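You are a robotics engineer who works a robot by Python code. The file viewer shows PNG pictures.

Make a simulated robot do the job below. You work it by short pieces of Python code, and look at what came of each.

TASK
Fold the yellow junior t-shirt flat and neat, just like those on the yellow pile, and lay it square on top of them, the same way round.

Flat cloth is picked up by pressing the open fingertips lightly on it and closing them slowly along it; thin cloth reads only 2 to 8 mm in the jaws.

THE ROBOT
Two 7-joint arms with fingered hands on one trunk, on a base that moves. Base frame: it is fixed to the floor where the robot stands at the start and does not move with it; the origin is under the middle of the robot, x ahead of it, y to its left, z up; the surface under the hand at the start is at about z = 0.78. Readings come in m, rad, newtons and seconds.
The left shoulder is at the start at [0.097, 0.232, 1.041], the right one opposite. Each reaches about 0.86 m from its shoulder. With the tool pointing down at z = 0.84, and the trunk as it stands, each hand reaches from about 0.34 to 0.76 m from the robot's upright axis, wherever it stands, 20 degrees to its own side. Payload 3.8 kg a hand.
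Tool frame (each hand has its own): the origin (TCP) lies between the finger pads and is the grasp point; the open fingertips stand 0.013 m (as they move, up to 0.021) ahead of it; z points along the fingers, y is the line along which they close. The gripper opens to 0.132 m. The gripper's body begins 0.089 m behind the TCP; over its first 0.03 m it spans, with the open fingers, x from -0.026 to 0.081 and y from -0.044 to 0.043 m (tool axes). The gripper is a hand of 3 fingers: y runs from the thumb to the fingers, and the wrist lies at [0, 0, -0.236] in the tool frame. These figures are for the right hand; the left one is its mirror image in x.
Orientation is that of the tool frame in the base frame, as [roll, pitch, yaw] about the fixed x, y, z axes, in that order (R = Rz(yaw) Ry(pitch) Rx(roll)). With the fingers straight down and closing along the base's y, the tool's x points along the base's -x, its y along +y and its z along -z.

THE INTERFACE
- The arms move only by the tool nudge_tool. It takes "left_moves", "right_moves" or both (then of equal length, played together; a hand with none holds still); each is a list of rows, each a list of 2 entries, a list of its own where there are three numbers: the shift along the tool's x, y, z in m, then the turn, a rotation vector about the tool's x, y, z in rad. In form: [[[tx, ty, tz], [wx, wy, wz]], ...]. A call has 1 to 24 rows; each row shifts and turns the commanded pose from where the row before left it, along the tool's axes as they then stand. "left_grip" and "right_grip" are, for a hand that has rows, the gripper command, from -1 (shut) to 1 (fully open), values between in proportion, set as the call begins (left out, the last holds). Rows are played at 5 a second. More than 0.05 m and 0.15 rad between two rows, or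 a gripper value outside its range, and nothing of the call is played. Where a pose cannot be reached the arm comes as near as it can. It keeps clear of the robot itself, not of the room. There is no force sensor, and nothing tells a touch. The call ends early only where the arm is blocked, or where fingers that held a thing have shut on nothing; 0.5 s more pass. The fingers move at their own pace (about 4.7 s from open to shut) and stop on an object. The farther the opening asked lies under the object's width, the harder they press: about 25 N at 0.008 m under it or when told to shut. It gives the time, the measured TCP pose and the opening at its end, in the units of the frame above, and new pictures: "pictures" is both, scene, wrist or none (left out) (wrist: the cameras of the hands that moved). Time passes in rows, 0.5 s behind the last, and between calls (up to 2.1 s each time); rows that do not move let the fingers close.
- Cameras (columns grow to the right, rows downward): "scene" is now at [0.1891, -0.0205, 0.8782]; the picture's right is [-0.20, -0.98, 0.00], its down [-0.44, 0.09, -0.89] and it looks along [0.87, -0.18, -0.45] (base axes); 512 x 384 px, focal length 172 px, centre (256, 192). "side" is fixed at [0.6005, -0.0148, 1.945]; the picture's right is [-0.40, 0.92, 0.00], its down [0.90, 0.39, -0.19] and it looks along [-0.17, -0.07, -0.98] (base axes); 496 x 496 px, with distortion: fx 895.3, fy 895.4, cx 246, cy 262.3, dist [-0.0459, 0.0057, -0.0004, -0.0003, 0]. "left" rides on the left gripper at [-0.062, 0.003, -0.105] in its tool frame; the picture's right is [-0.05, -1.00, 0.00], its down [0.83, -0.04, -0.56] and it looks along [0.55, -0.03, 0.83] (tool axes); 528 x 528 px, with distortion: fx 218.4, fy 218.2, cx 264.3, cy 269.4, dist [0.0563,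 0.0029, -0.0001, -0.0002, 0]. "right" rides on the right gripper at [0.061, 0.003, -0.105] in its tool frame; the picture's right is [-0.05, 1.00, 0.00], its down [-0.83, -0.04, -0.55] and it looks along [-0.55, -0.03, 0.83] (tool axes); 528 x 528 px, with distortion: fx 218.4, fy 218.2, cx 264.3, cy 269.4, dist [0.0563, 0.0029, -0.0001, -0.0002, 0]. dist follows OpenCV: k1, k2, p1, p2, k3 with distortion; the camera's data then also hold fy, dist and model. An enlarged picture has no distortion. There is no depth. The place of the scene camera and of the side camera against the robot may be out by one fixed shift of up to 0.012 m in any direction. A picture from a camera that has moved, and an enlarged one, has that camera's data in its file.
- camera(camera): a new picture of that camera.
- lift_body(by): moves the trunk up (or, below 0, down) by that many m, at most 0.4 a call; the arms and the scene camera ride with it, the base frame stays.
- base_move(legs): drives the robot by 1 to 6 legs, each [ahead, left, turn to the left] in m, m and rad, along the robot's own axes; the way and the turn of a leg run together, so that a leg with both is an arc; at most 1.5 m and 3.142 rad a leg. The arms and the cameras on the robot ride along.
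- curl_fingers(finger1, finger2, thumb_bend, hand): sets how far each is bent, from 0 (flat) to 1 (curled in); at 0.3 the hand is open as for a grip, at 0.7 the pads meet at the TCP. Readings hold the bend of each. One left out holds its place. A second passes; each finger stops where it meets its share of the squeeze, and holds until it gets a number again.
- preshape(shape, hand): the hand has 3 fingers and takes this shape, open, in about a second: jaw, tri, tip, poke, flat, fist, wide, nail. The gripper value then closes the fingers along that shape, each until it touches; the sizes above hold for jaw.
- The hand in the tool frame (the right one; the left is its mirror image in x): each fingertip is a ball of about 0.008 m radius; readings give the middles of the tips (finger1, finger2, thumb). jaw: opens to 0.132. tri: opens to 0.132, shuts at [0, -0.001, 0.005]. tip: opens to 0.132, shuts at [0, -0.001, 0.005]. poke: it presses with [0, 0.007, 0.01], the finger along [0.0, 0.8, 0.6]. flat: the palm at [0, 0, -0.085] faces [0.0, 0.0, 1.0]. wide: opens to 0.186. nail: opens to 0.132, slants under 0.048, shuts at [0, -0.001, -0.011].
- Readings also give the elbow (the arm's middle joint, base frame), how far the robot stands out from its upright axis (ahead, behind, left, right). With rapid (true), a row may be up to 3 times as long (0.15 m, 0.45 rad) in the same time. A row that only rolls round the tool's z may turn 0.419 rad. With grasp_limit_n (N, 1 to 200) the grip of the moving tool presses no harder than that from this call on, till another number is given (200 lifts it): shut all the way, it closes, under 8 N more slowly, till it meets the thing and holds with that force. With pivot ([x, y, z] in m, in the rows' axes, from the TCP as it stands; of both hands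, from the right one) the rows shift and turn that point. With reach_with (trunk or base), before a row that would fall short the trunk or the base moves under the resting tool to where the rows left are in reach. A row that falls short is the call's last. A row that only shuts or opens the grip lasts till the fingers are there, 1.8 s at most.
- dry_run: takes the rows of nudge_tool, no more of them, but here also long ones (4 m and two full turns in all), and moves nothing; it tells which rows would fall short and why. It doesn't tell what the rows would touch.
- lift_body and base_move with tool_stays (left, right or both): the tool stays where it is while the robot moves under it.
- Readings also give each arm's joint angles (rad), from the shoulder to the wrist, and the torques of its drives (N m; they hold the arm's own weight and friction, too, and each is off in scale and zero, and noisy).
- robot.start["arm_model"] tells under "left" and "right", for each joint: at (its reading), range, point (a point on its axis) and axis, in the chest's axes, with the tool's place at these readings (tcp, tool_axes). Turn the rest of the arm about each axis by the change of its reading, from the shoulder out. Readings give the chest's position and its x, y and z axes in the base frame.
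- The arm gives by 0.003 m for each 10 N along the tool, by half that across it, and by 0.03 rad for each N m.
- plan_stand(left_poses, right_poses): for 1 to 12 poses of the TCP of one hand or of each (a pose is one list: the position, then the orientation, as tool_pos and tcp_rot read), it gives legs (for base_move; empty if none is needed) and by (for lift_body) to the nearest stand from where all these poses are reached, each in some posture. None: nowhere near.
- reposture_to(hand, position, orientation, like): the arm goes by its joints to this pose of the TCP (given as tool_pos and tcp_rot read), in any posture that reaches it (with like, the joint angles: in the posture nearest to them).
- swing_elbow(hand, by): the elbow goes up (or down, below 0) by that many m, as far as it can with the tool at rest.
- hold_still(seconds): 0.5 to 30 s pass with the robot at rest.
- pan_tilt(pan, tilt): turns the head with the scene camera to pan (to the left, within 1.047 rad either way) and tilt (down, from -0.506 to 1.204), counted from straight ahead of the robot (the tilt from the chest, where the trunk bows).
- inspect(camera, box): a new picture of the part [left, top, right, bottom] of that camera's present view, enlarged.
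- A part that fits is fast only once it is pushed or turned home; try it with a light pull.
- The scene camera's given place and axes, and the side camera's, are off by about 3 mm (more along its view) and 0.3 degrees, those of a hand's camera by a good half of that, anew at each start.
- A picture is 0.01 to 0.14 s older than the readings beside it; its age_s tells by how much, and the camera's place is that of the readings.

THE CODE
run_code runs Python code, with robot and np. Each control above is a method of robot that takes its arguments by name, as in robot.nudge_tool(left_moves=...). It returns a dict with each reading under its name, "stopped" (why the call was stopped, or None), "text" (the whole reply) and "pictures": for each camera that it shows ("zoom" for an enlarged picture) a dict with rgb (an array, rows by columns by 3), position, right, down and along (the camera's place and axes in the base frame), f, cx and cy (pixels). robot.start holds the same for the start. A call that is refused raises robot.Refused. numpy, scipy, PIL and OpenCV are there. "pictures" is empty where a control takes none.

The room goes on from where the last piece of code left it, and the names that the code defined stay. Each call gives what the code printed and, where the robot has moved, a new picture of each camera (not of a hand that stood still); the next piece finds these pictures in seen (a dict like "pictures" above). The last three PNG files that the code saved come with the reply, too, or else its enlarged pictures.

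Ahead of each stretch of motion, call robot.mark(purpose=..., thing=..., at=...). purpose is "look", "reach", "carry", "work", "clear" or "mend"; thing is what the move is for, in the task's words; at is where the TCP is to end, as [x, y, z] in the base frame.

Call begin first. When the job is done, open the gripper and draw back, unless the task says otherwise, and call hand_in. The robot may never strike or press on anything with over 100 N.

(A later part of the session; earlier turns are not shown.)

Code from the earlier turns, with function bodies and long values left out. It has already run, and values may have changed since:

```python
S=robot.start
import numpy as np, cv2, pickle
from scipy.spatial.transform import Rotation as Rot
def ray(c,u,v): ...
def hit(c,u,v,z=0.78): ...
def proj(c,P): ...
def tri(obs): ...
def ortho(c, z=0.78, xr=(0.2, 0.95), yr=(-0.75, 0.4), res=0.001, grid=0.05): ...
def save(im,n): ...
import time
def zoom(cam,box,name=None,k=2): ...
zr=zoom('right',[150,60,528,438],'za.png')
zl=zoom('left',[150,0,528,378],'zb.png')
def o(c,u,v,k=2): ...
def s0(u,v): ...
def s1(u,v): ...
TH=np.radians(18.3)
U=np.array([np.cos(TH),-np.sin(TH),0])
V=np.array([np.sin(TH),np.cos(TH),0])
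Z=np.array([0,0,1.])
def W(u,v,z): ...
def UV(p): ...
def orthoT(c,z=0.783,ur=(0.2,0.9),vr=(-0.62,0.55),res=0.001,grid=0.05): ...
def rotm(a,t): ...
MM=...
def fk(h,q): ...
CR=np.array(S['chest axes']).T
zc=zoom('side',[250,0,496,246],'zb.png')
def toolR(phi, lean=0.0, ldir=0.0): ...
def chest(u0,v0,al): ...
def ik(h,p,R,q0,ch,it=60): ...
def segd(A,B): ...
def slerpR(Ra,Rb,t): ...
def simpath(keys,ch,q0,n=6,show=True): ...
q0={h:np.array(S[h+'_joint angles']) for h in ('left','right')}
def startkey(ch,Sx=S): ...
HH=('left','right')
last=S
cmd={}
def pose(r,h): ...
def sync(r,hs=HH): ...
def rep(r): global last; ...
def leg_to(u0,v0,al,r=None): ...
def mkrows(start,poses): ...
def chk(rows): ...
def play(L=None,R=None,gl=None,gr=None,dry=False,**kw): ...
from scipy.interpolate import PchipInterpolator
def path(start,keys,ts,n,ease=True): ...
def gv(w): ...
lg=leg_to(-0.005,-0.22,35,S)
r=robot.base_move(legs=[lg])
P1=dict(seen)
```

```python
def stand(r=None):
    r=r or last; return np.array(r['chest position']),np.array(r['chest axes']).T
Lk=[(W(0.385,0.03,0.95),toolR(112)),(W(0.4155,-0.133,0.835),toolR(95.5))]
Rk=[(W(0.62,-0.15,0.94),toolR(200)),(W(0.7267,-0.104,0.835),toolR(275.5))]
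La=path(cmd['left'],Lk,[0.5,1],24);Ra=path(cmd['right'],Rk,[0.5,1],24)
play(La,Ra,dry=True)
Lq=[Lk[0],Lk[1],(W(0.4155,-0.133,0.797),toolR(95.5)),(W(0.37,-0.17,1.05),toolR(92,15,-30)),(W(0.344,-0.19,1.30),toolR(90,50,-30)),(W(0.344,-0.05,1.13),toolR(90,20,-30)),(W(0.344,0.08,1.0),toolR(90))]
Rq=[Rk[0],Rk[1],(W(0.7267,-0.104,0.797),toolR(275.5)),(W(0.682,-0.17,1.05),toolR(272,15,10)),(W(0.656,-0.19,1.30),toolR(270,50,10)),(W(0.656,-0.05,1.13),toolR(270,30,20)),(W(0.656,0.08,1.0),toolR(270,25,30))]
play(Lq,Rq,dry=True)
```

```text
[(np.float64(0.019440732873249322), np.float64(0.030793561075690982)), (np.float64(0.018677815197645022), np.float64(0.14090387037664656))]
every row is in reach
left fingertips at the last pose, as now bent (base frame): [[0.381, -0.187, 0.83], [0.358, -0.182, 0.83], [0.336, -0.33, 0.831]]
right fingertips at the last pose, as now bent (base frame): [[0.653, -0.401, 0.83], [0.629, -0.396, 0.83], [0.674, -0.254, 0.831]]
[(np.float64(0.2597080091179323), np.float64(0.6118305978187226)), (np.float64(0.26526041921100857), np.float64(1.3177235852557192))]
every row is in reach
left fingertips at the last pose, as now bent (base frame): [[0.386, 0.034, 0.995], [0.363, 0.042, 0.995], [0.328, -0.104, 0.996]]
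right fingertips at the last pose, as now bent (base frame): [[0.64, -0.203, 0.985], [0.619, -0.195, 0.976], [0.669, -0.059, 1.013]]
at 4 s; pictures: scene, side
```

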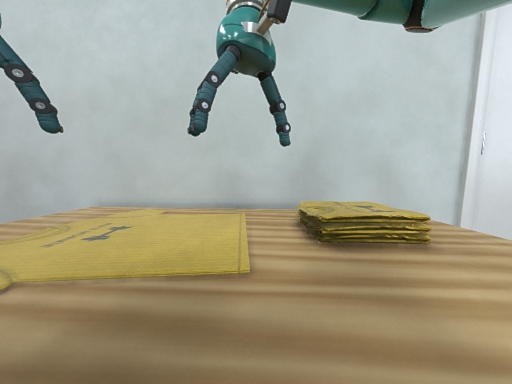

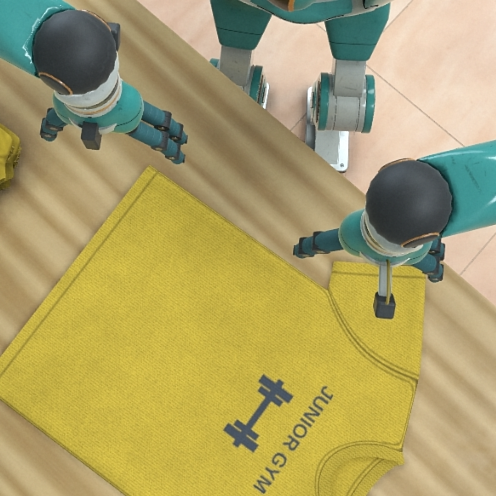

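```python
robot.mark(purpose='reach',thing='hem corners of the yellow t-shirt',at=[float(x) for x in W(0.4155,-0.133,0.80)])
t0=time.time()
r=play(La,Ra,gl=gv(0.036),gr=gv(0.036))
print(time.time()-t0, r['left_bend'],r['right_bend'])
```

```text
t 9.0 stopped None base [-0.0074 -0.2205] al 35.1 chest z 1.0294
  left uvz [ 0.4161 -0.1336  0.8345] off [ 0.0006 -0.0006 -0.0005] 0.3deg w 0.0361 tips [-0.0121  0.0264  0.0044  0.0122  0.0263  0.0051 -0.0006 -0.0275  0.0044] q [ 2.35  0.26 -1.46  1.45 -1.34  1.45 -0.42]
  right uvz [ 0.7264 -0.1037  0.8348] off [-0.0003  0.0003 -0.0002] 0.3deg w 0.0364 tips [ 0.0122  0.0253  0.005  -0.0123  0.0257  0.0044 -0.0004 -0.0268  0.0038] q [ 2.11  1.08 -1.57  0.96 -1.32  1.5  -0.72]
4.236529111862183 [0.59, 0.59, 0.59] [0.59, 0.59, 0.59]
at 9 s; pictures: scene, right, left, side
```

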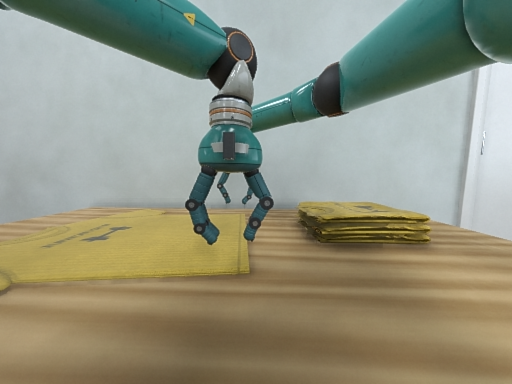

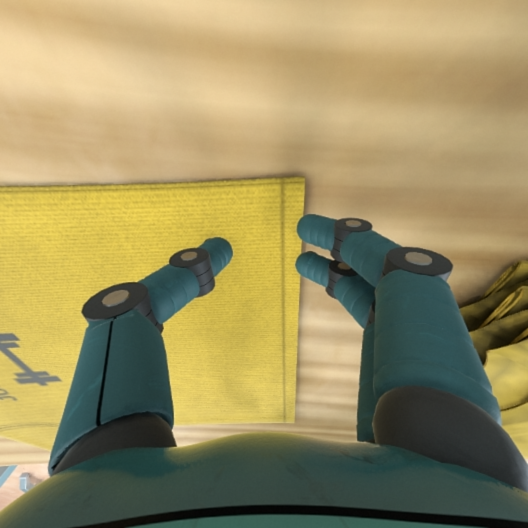

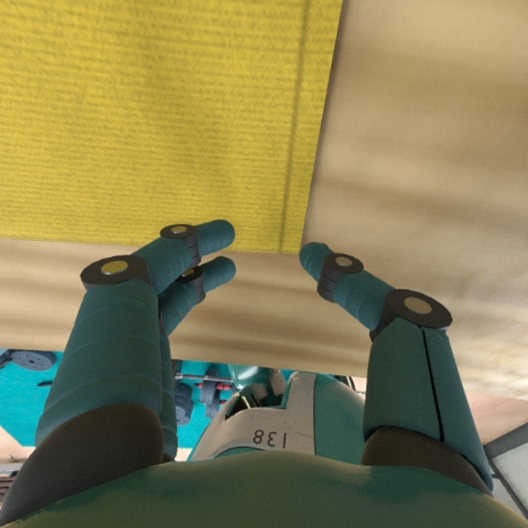

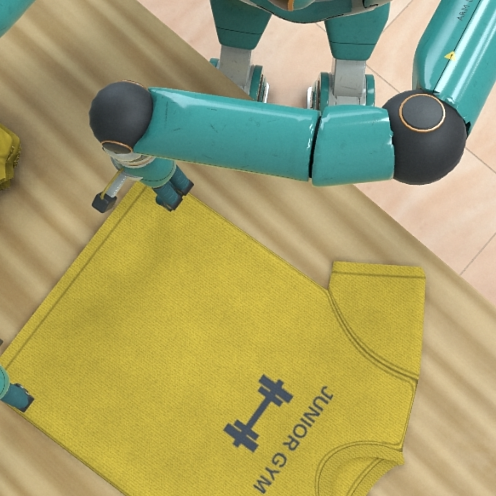

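```python
P2=dict(seen)
for z in (0.778,0.783,0.788):
    print(z,'N',UV(hit(P2['left'],299,253,z)),'F',UV(hit(P2['right'],305,178,z)),'N by right',UV(hit(P2['right'],294,422,z)))
print('tri F',UV(tri([(P2['right'],305,178),(P1['right'],192,331),o(zr,125,758)])[0]))
print('tri N',UV(tri([(P2['left'],299,253),(P1['left'],442,266),o(zl,952,811)])[0]),UV(tri([(P2['right'],294,422),(P1['right'],276,149),o(zr,116,134)])[0]))
def tipsW(r,h):
    p,R=pose(r,h); return p+np.array(r[h+'_fingertips'])@R.T
za=zoom('scene',[170,180,290,290],'za.png')
print([UV(t) for t in tipsW(last,'left')],proj(za,tipsW(last,'left'))*2)
print([UV(t) for t in tipsW(last,'right')],proj(za,tipsW(last,'right'))*2)
print(proj(P2['left'],tipsW(last,'left')),proj(P2['right'],tipsW(last,'right')))
```

```text
0.778 N [ 0.3905 -0.1663  0.778 ] F [ 0.7565 -0.1299  0.778 ] N by right [ 0.3903 -0.1653  0.778 ]
0.783 N [ 0.3932 -0.165   0.783 ] F [ 0.7574 -0.129   0.783 ] N by right [ 0.4025 -0.1633  0.783 ]
0.788 N [ 0.3958 -0.1637  0.788 ] F [ 0.7583 -0.1281  0.788 ] N by right [ 0.4147 -0.1613  0.788 ]
tri F [ 0.7555 -0.129   0.7766]
tri N [ 0.4039 -0.1573  0.791 ] [ 0.3919 -0.1642  0.779 ]
[array([ 0.4256, -0.1062,  0.8301]), array([ 0.4014, -0.1086,  0.8295]), array([ 0.4193, -0.1609,  0.83  ])] [[419.0736 365.0429]
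 [401.9331 408.2802]
 [667.0347 376.6869]]
[array([ 0.7409, -0.1277,  0.8299]), array([ 0.7166, -0.1304,  0.8304]), array([ 0.7235, -0.077 ,  0.831 ])] [[622.17   148.044 ]
 [624.157  155.0166]
 [511.1049 151.2365]]
[[217.2629 229.9168]
 [220.3828 267.1399]
 [313.2615 253.3889]] [[311.259  228.9001]
 [309.178  267.3288]
 [219.0173 254.3918]]
at 9 s; pictures: za.png
```

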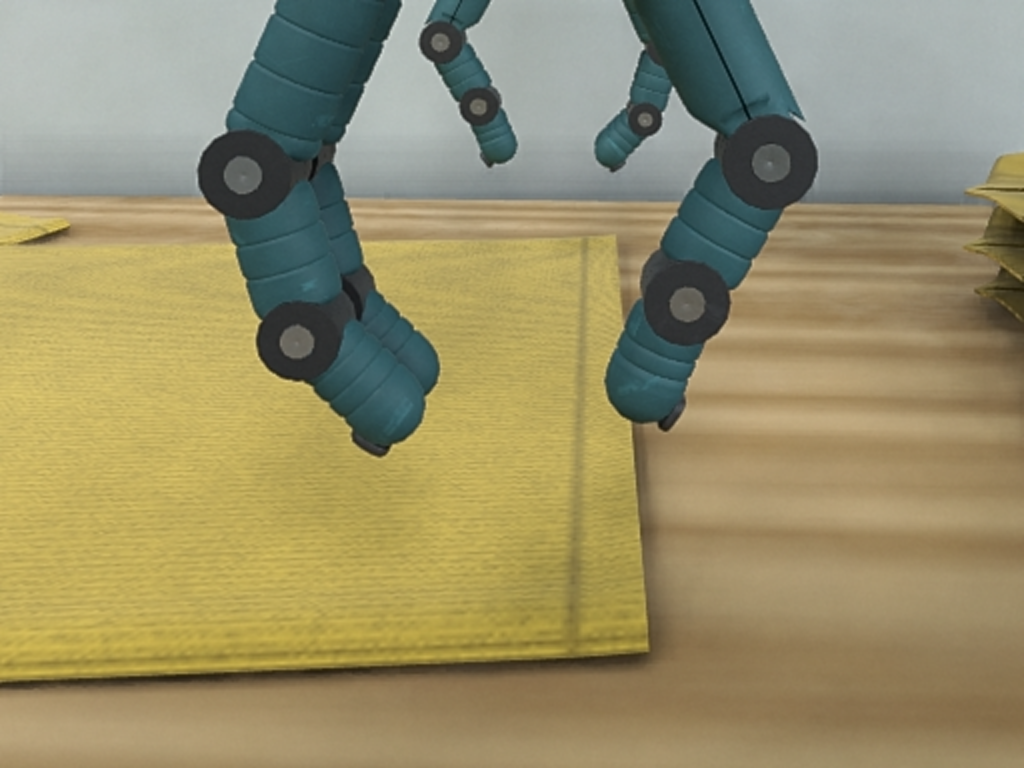

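```python
La=path(cmd['left'],[(W(0.412,-0.134,0.806),toolR(95.5)),(W(0.412,-0.134,0.794),toolR(95.5))],[0.5,1],7)
Ra=path(cmd['right'],[(W(0.731,-0.102,0.806),toolR(275.5)),(W(0.731,-0.102,0.794),toolR(275.5))],[0.5,1],7)
tq0={h:np.array(last[h+'_joint torques']) for h in HH}
r=play(La,Ra)
for h in HH: print(tq0[h],np.array(r[h+'_joint torques']))
za=zoom('scene',[170,200,290,290],'za.png')
```

```text
t 10.9 stopped None base [-0.0075 -0.2205] al 35.1 chest z 1.0299
  left uvz [ 0.4126 -0.1348  0.7969] off [ 0.0006 -0.0008  0.0029] 0.1deg w 0.0364 tips [-0.0121  0.0264  0.0044  0.0122  0.0263  0.0051 -0.0006 -0.0275  0.0044] q [ 2.31  0.25 -1.52  1.47 -1.39  1.38 -0.4 ]
  right uvz [ 0.7302 -0.1022  0.7946] off [-0.0008 -0.0002  0.0006] 0.2deg w 0.0364 tips [ 0.0122  0.0253  0.005  -0.0123  0.0257  0.0044 -0.0004 -0.0268  0.0038] q [ 2.05  1.04 -1.61  0.93 -1.31  1.42 -0.74]
[17.61  7.47  6.6  -0.7   0.17 -0.15  0.12] [16.06  5.82  4.65 -0.58  0.26 -0.24  0.11]
[16.37  5.7   4.8  -1.61 -0.12  0.01 -0.07] [16.8   5.33  4.39 -1.81 -0.05  0.01 -0.04]
at 11 s; pictures: scene, right, left, side, za.png
```

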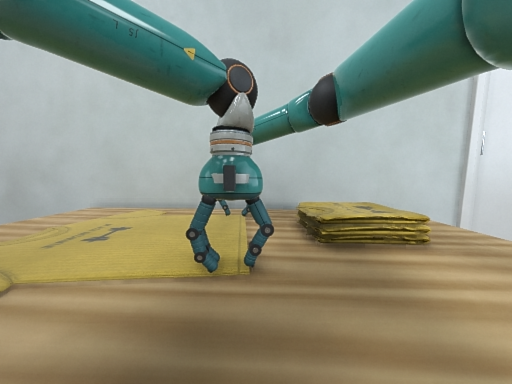

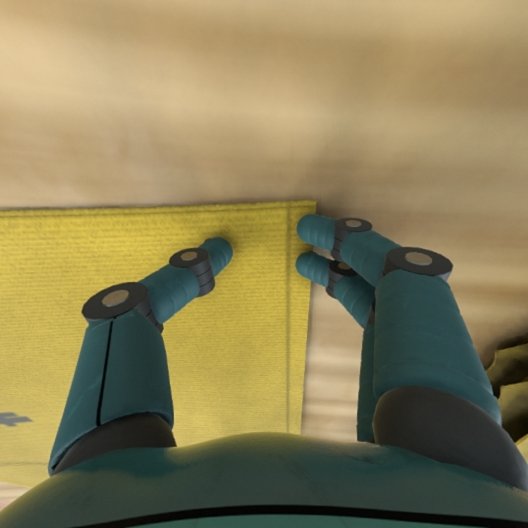

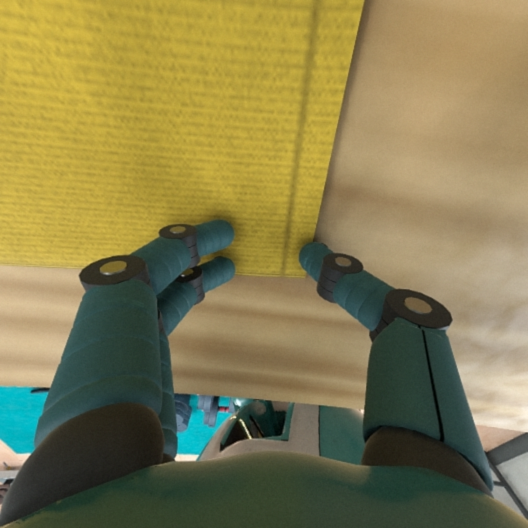

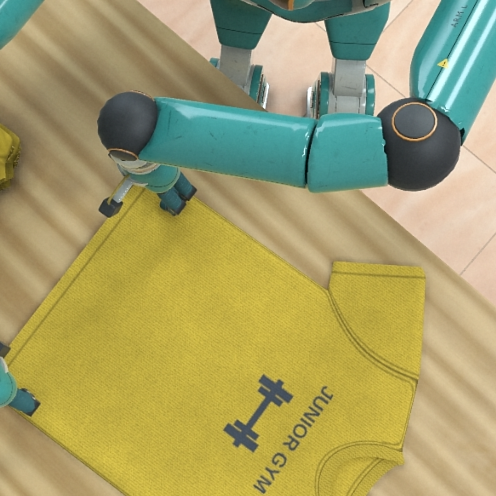

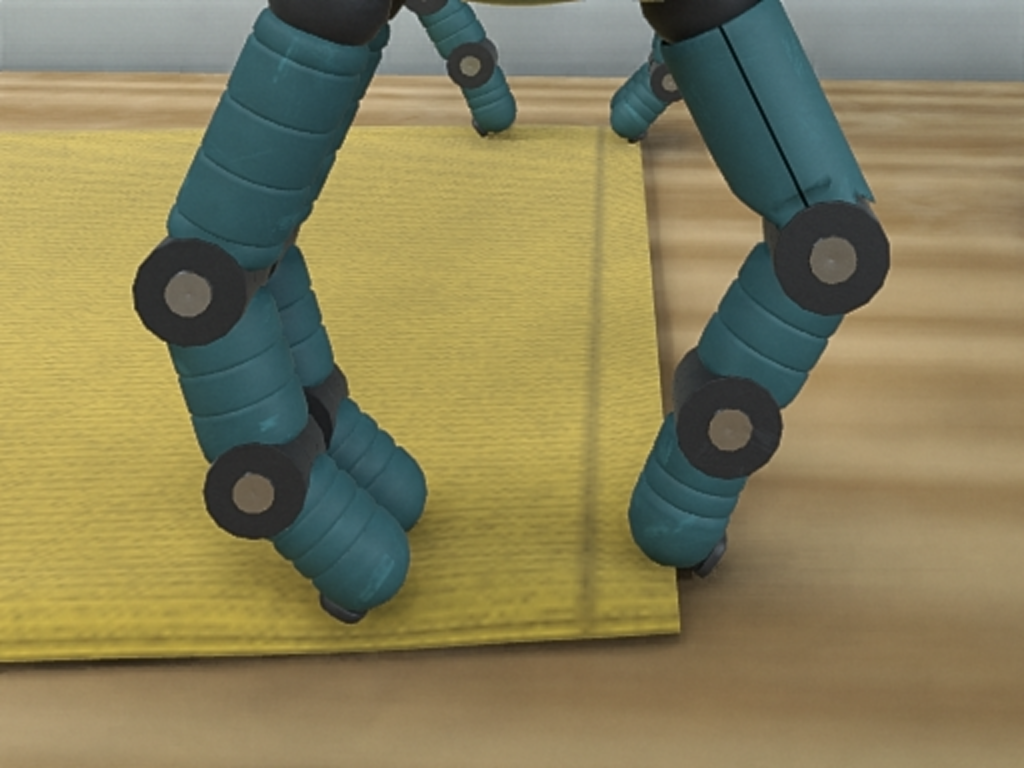

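```python
def sh(h,du=0,dv=0,dz=0,n=1):
    p,R=cmd[h]; return [(p+W(du,dv,dz)*(i+1)/n,R) for i in range(n)]
r=play(None,sh('right',dz=-0.003))
print(r['right_joint torques'])
r=play(sh('left',n=9),sh('right',n=9),gl=-1,gr=-1)
for h in HH: print(np.array(r[h+'_joint torques']))
za=zoom('scene',[170,200,290,290],'za.png')
zb=zoom('right',[180,150,360,330],'zb.png',1.5)
zc=zoom('left',[180,150,360,330],'zc.png',1.5)
```

```text
t 11.6 stopped None base [-0.0074 -0.2205] al 35.1 chest z 1.0299
  left uvz [ 0.4126 -0.1347  0.7971] off [ 0.0006 -0.0007  0.0031] 0.3deg w 0.037 tips [-0.0121  0.0264  0.0044  0.0122  0.0263  0.0051  0.     -0.0259  0.003 ] q [ 2.31  0.24 -1.52  1.47 -1.39  1.38 -0.4 ]
  right uvz [ 0.7306 -0.1023  0.7931] off [-0.0004 -0.0003  0.0021] 0.4deg w 0.0367 tips [ 0.0122  0.0253  0.005  -0.0123  0.0257  0.0044 -0.0004 -0.0268  0.0038] q [ 2.05  1.04 -1.61  0.93 -1.31  1.42 -0.74]
[15.34, 4.6, 3.59, -1.44, 0.04, -0.03, -0.02]
t 15.7 stopped None base [-0.0075 -0.2205] al 35.1 chest z 1.0298
  left uvz [ 0.413  -0.1343  0.7973] off [ 0.001  -0.0003  0.0033] 0.2deg w 0.0 tips [-0.012   0.0073  0.0048  0.0119  0.0071  0.0063 -0.0005 -0.0066  0.0038] q [ 2.31  0.25 -1.52  1.47 -1.39  1.38 -0.4 ]
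  right uvz [ 0.7304 -0.1022  0.7934] off [-0.0006 -0.0002  0.0024] 0.4deg w 0.0 tips [ 0.0116  0.0057  0.0054 -0.0117  0.0053  0.0049  0.     -0.0075  0.0043] q [ 2.05  1.04 -1.61  0.93 -1.31  1.42 -0.74]
[15.59  5.03  4.83 -0.14  0.44 -0.36  0.12]
[15.11  4.72  3.86 -1.48  0.04 -0.26  0.  ]
at 16 s; pictures: scene, right, left, side, za.png, zb.png, zc.png
```

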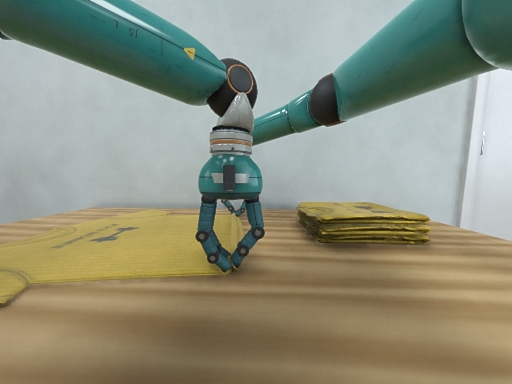

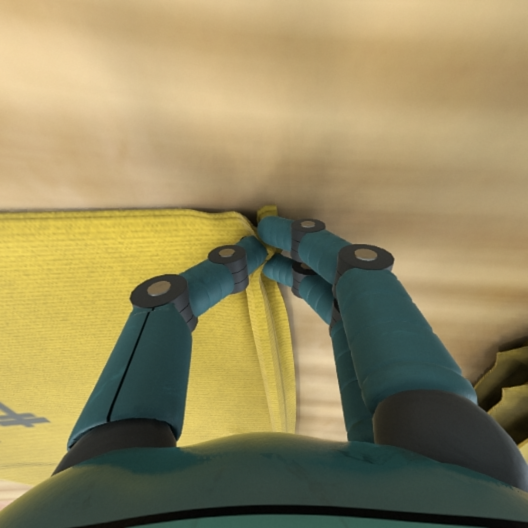

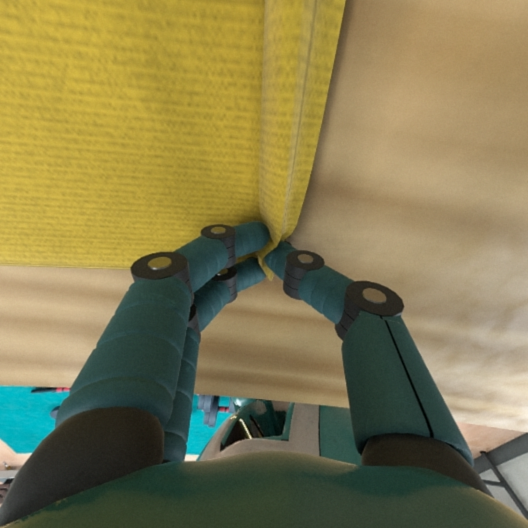

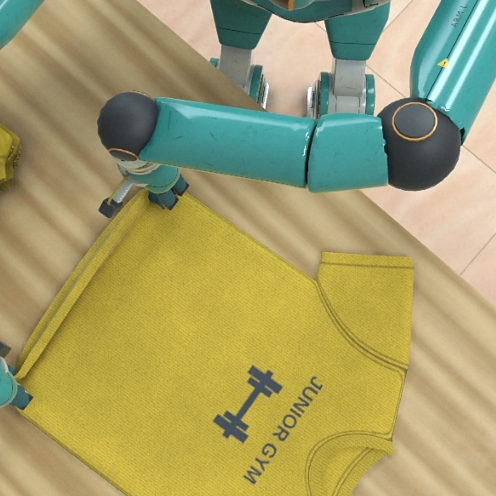

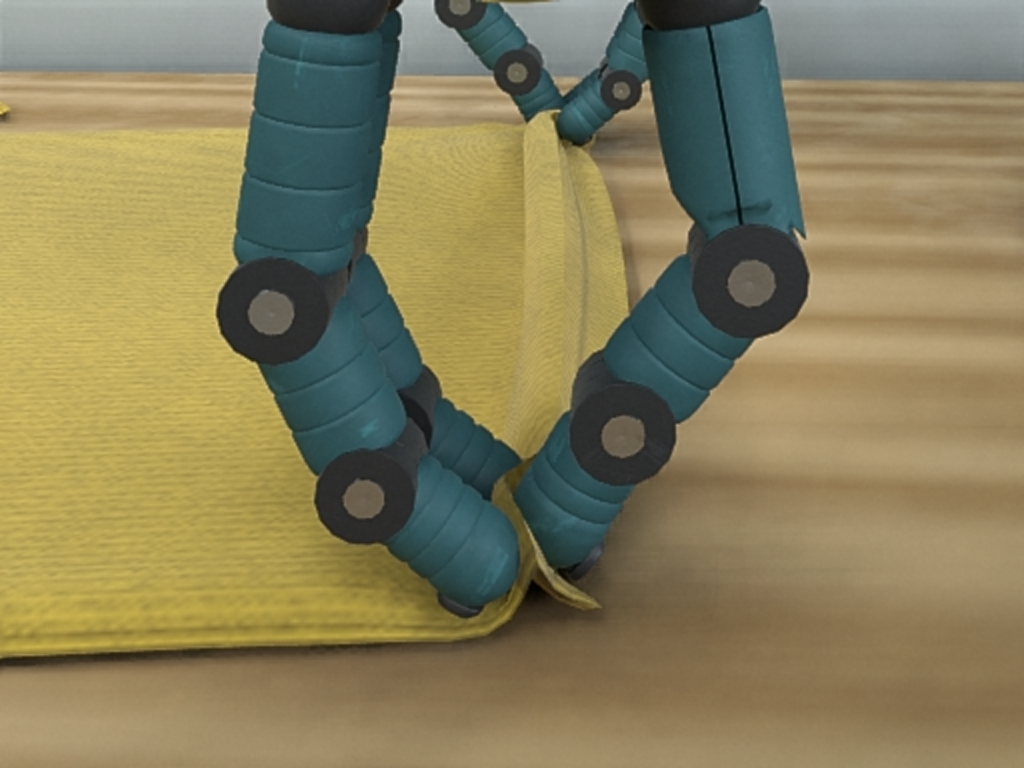

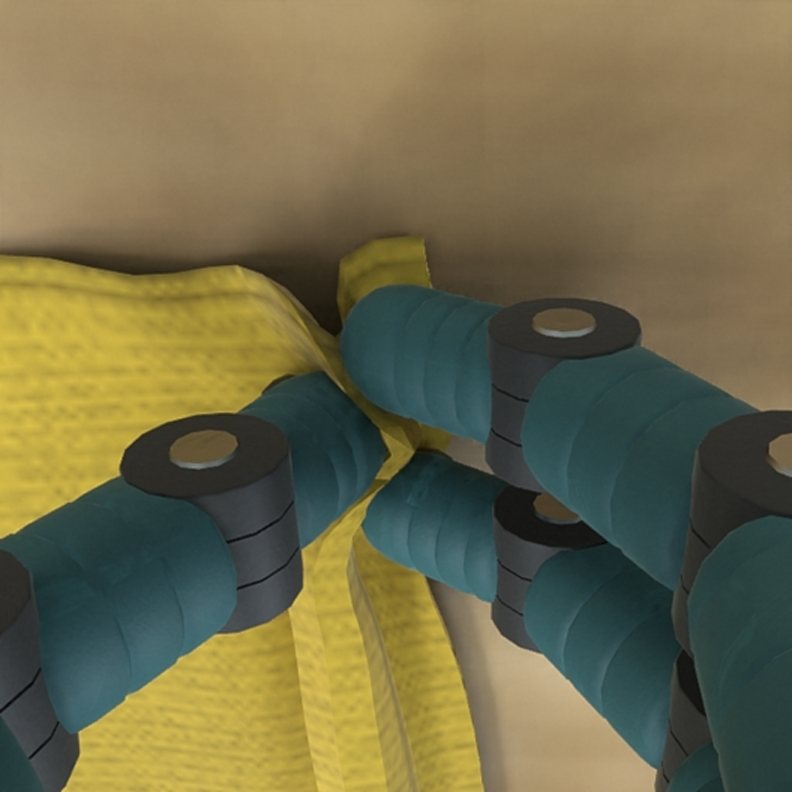

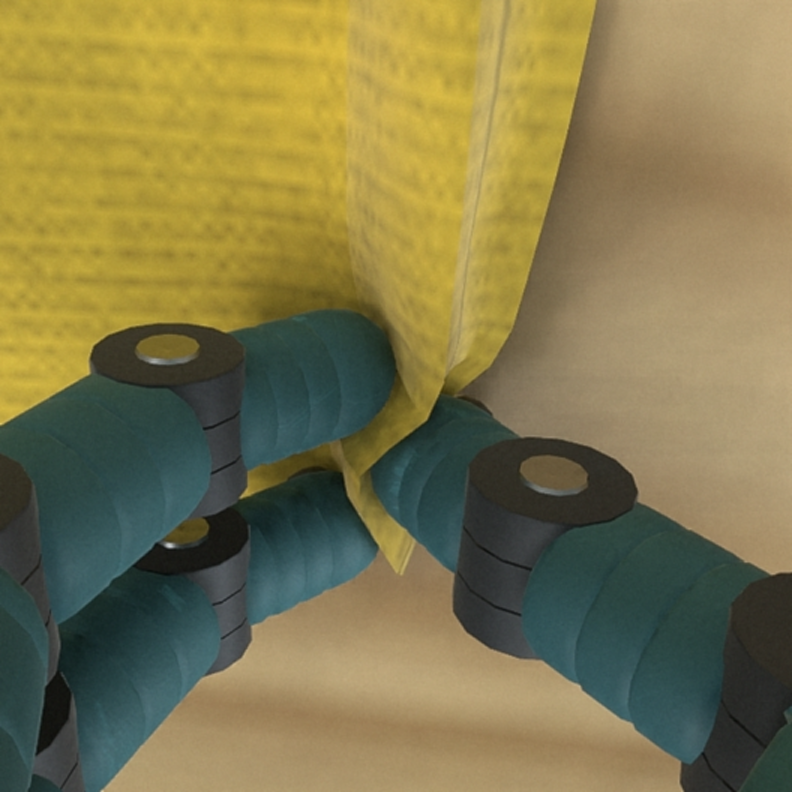

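```python
robot.mark(purpose='work',thing='turn the yellow t-shirt over',at=[float(x) for x in W(0.341,-0.19,1.30)])
La=path(cmd['left'],[(W(0.410,-0.135,0.82),toolR(95.5)),(W(0.385,-0.152,0.97),toolR(93,8,-30))],[0.25,1],12)
Ra=path(cmd['right'],[(W(0.728,-0.104,0.82),toolR(275.5)),(W(0.703,-0.135,0.97),toolR(273,8,10))],[0.25,1],12)
r=play(La,Ra)
za=zoom('scene',[100,100,340,300],'za.png')
```

```text
t 18.6 stopped None base [-0.0075 -0.2205] al 35.1 chest z 1.0282
  left uvz [ 0.3856 -0.1522  0.97  ] off [ 0.0006 -0.0002  0.    ] 0.2deg w 0.0 tips [-0.0125  0.0062  0.0055  0.0119  0.0071  0.0063 -0.0006 -0.0051  0.0038] q [ 2.55  0.41 -1.28  1.59 -1.22  1.5  -0.36]
  right uvz [ 0.7028 -0.1351  0.9705] off [-0.0002 -0.0001  0.0005] 0.2deg w 0.0 tips [ 0.0116  0.0057  0.0054 -0.0117  0.0053  0.0049  0.     -0.0075  0.0043] q [ 2.38  1.29 -1.59  1.25 -1.36  1.63 -0.55]
at 19 s; pictures: scene, right, left, side, za.png
```

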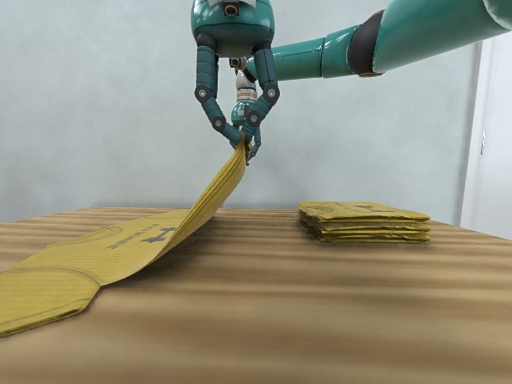

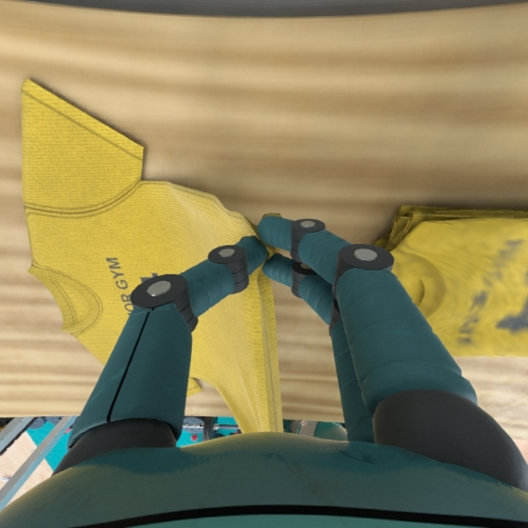

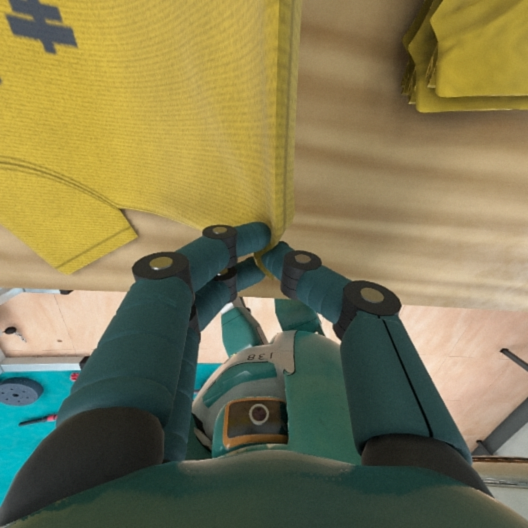

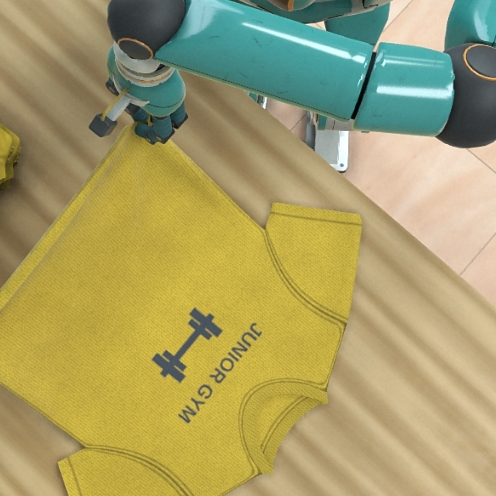

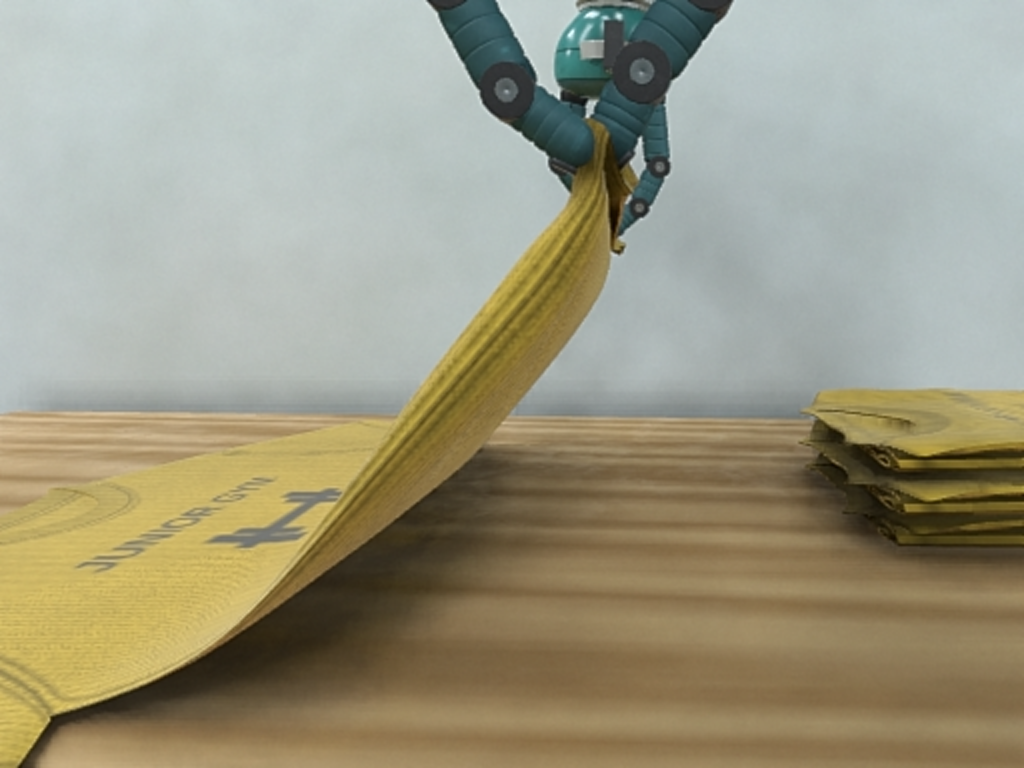

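```python
qn={h:np.array(last[h+'_joint angles']) for h in HH}; ch=stand()
for h,u,phi in (('left',0.343,90),('right',0.661,270)):
    for lean in (25,35,45,55):
        row=[]
        for ld in (-90,-60,-30,0,30,60,90):
            q=qn[h].copy()
            for t in (0.33,0.66,1):
                q,e,L=ik(h,cmd[h][0]+(W(u,-0.19,1.30)-cmd[h][0])*t,slerpR(cmd[h][1],toolR(phi,lean,ld),t),q,ch)
            row.append('%d:%.3f/%.2f/%.2f'%(ld,e,q[3],q[5]))
        print(h,lean,row)
```

```text
left 25 ['-90:0.083/0.24/1.99', '-60:0.004/0.74/1.96', '-30:0.009/0.87/1.99', '0:0.062/0.82/1.99', '30:0.133/0.62/1.99', '60:0.213/0.22/1.99', '90:0.233/0.16/1.99']
left 35 ['-90:0.000/0.63/1.91', '-60:0.000/1.04/1.74', '-30:0.000/1.17/1.77', '0:0.021/1.09/1.99', '30:0.113/0.85/1.99', '60:0.209/0.39/1.99', '90:0.256/0.09/1.99']
left 45 ['-90:0.000/0.88/1.73', '-60:0.000/1.27/1.55', '-30:0.000/1.41/1.64', '0:0.001/1.32/1.93', '30:0.100/1.05/1.99', '60:0.207/0.57/1.99', '90:0.272/0.05/1.99']
left 55 ['-90:0.000/1.07/1.55', '-60:0.000/1.47/1.36', '-30:0.000/1.62/1.52', '0:0.000/1.53/1.82', '30:0.092/1.22/1.99', '60:0.210/0.72/1.99', '90:0.284/0.05/1.99']
right 25 ['-90:0.120/0.41/1.99', '-60:0.080/0.05/1.99', '-30:0.044/0.39/1.99', '0:0.034/0.58/1.99', '30:0.016/0.63/1.99', '60:0.025/0.19/1.99', '90:0.051/0.30/1.99']
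right 35 ['-90:0.134/0.37/1.99', '-60:0.065/0.14/1.99', '-30:0.047/0.64/1.99', '0:0.014/0.98/1.99', '30:0.000/1.02/1.96', '60:0.000/0.79/1.95', '90:0.027/0.33/1.99']
right 45 ['-90:0.140/0.33/1.99', '-60:0.052/0.30/1.99', '-30:0.047/0.94/1.99', '0:0.000/1.25/1.99', '30:0.000/1.29/1.87', '60:0.000/1.07/1.80', '90:0.003/0.33/1.99']
right 55 ['-90:0.136/0.30/1.99', '-60:0.039/0.28/1.99', '-30:0.046/1.16/1.99', '0:0.000/1.48/1.97', '30:0.000/1.52/1.74', '60:0.000/1.29/1.60', '90:0.000/0.72/1.81']
at 19 s; pictures: none, as the robot has not moved
```

```python
La=path(cmd['left'],[(W(0.358,-0.175,1.13),toolR(91,20,-50)),(W(0.343,-0.19,1.29),toolR(90,38,-55))],[0.5,1],18)
Ra=path(cmd['right'],[(W(0.676,-0.172,1.13),toolR(271,22,35)),(W(0.659,-0.19,1.29),toolR(270,42,40))],[0.5,1],18)
d=play(La,Ra,dry=True)
if 'every row' in d['text']:
    r=play(La,Ra)
    za=zoom('scene',[60,60,380,300],'za.png')
```

```text
[(np.float64(0.02312658140792285), np.float64(0.04511005949359176)), (np.float64(0.023298860022287385), np.float64(0.050270097499057885))]
every row is in reach
left fingertips at the last pose, as now bent (base frame): [[0.28, -0.289, 1.287], [0.259, -0.284, 1.277], [0.265, -0.295, 1.289]]
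right fingertips at the last pose, as now bent (base frame): [[0.578, -0.395, 1.29], [0.559, -0.386, 1.278], [0.569, -0.38, 1.29]]
t 23.1 stopped None base [-0.0075 -0.2205] al 35.1 chest z 1.028
  left uvz [ 0.3436 -0.1911  1.2899] off [ 0.0006 -0.0011 -0.0001] 0.1deg w 0.0 tips [-0.0125  0.0062  0.0055  0.0119  0.0071  0.0063 -0.0006 -0.0051  0.0038] q [ 2.84  0.55 -0.87  1.2  -1.    1.58 -0.49]
  right uvz [ 0.6583 -0.1901  1.2904] off [-0.0007 -0.0001  0.0004] 0.1deg w 0.0 tips [ 0.0116  0.0057  0.0054 -0.0117  0.0053  0.0049  0.     -0.0075  0.0043] q [ 2.79  1.43 -1.22  1.24 -1.55  1.82 -0.53]
at 23 s; pictures: scene, right, left, side, za.png
```

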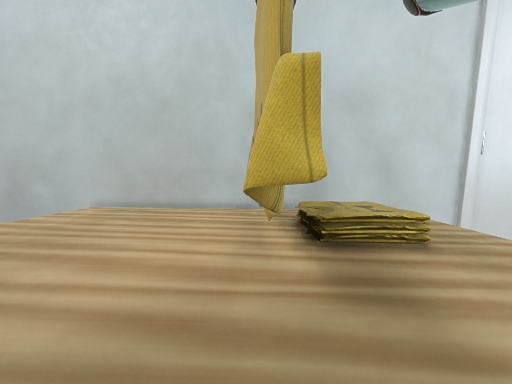

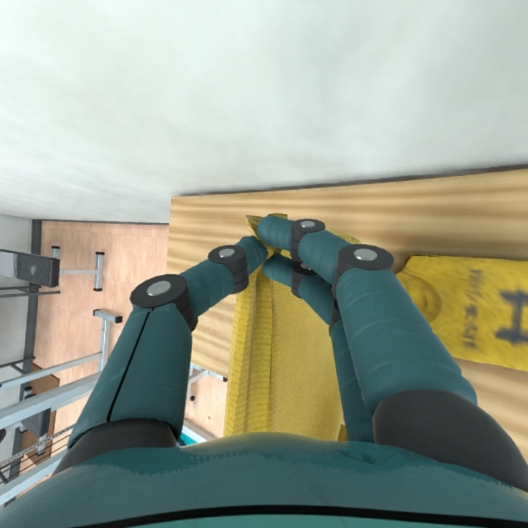

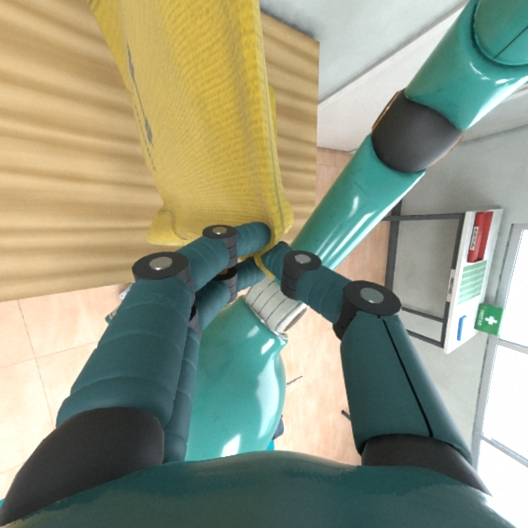

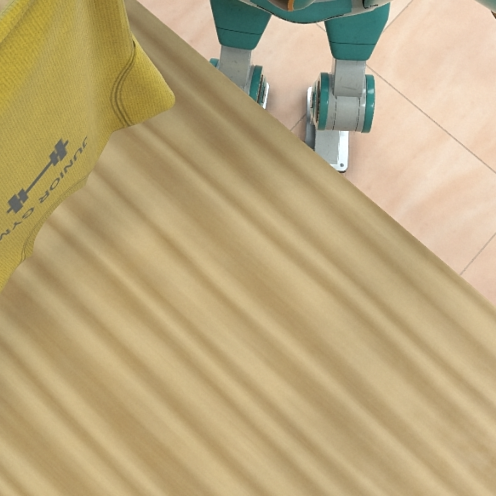

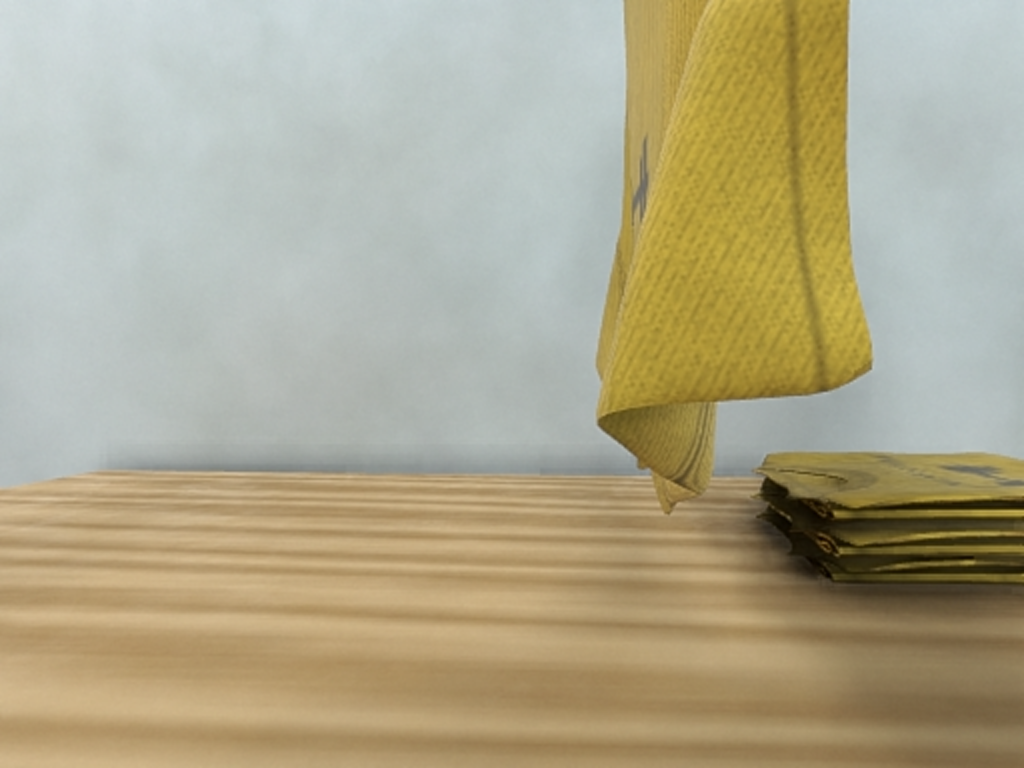

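```python
P3=dict(seen)
print('machine feet',UV(hit(P1['left'],78,168,0.03)),UV(hit(P1['left'],40,252,0.03)))
print('neck z',UV(hit(za,334,256,0.83)),UV(hit(za,334,256,0.82)))
robot.mark(purpose='work',thing='turn the yellow t-shirt over',at=[float(x) for x in W(0.343,0.085,1.03)])
La=path(cmd['left'],[(W(0.343,-0.175,1.245),toolR(90,32,-55)),(W(0.343,-0.08,1.175),toolR(90,18,-55)),(W(0.343,0.085,1.03),toolR(90,0,-55))],[0.15,0.42,1],24)
Ra=path(cmd['right'],[(W(0.659,-0.175,1.245),toolR(270,37,40)),(W(0.659,-0.08,1.175),toolR(270,30,40)),(W(0.659,0.085,1.03),toolR(270,18,40))],[0.15,0.42,1],24)
d=play(La,Ra,dry=True)
if 'every row' in d['text']:
    r=play(La,Ra)
    za=zoom('scene',[0,60,330,330],'za.png')
```

```text
machine feet [-0.2385  0.6962  0.03  ] [-0.7904  0.7372  0.03  ]
neck z [ 0.4955 -0.1903  0.83  ] [ 0.533  -0.1926  0.82  ]
[(np.float64(0.02456651254892526), np.float64(0.046877735165148704)), (np.float64(0.024566512548925307), np.float64(0.02343886758257435))]
every row is in reach
left fingertips at the last pose, as now bent (base frame): [[0.366, -0.025, 1.025], [0.343, -0.017, 1.024], [0.351, -0.032, 1.026]]
right fingertips at the last pose, as now bent (base frame): [[0.664, -0.134, 1.026], [0.641, -0.126, 1.022], [0.655, -0.119, 1.028]]
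t 28.6 stopped None base [-0.0074 -0.2205] al 35.1 chest z 1.0273
  left uvz [0.3431 0.0844 1.0306] off [ 0.0001 -0.0006  0.0006] 0.3deg w 0.0 tips [-0.0125  0.0062  0.0055  0.0119  0.0071  0.0063 -0.0006 -0.0051  0.0038] q [ 2.49  0.92 -1.28  1.64 -1.1   1.79 -0.84]
  right uvz [0.6588 0.0855 1.0299] off [-0.0002  0.0005 -0.0001] 0.2deg w 0.0 tips [ 0.0116  0.0057  0.0054 -0.0117  0.0053  0.0049  0.     -0.0075  0.0043] q [ 2.41  0.73 -1.35  0.75 -1.53  1.61 -0.4 ]
at 29 s; pictures: scene, right, left, side, za.png
```

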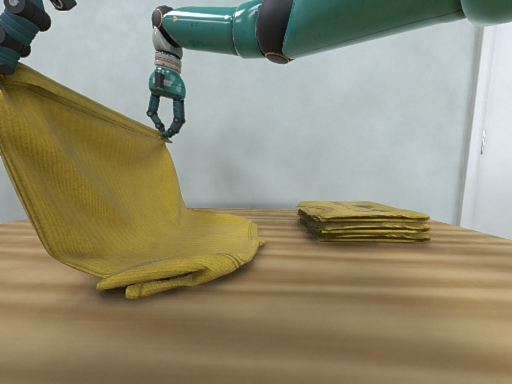

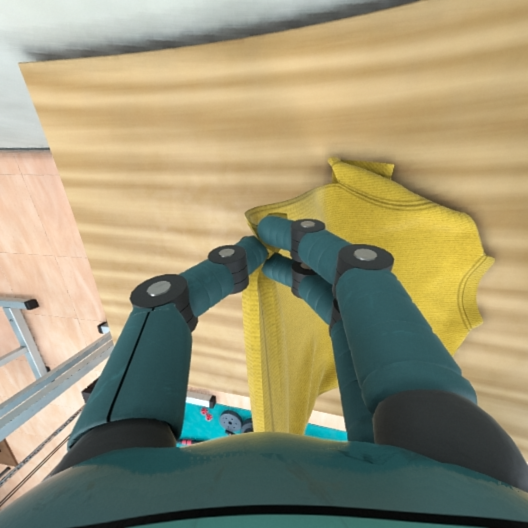

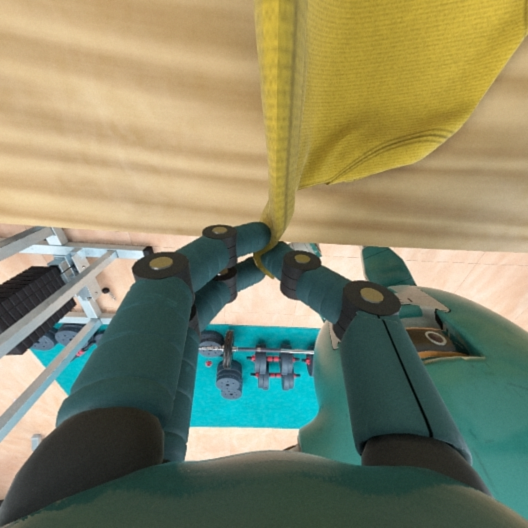

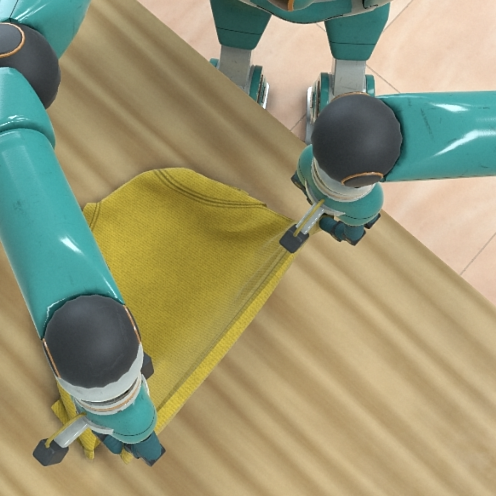

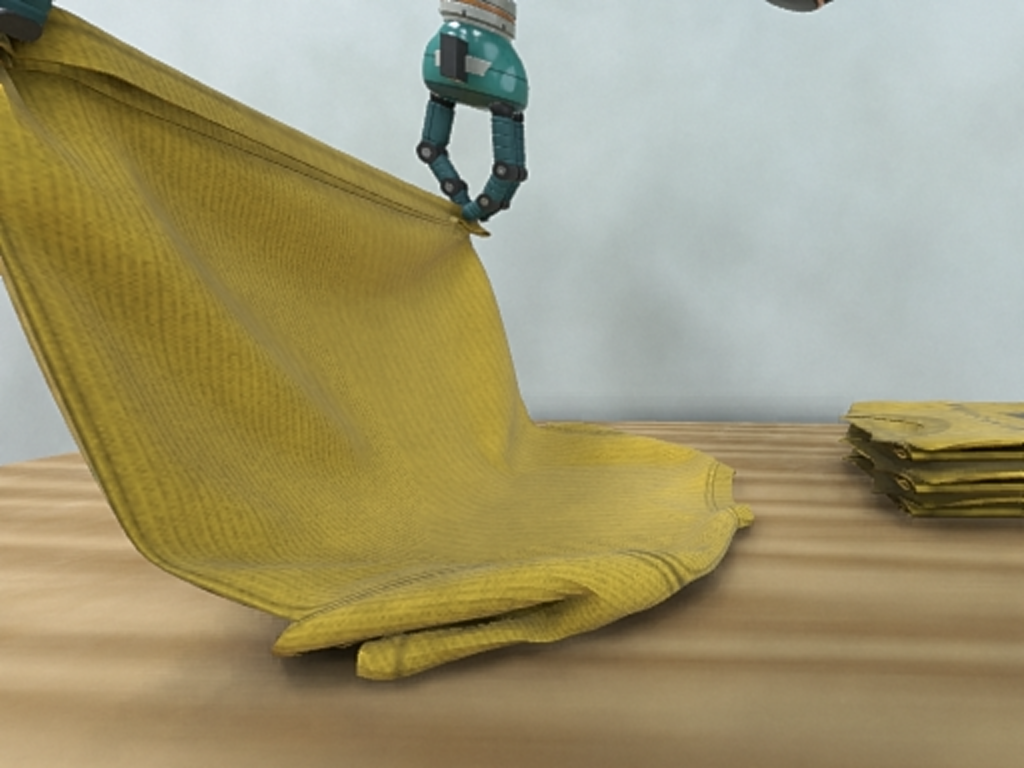

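```python
P4=dict(seen)
za=zoom('scene',[80,210,280,320],'za.png')
zb=zoom('right',[310,130,510,330],'zb.png')
save(np.concatenate([orthoT(P4['side'],z=0.79,vr=(-0.3,0.2),ur=(0.2,0.85),res=0.0008),orthoT(P4['right'],z=0.79,vr=(-0.3,0.2),ur=(0.2,0.85),res=0.0008)],1),'zc.png')
```

```text
at 29 s; pictures: za.png, zb.png, zc.png
```

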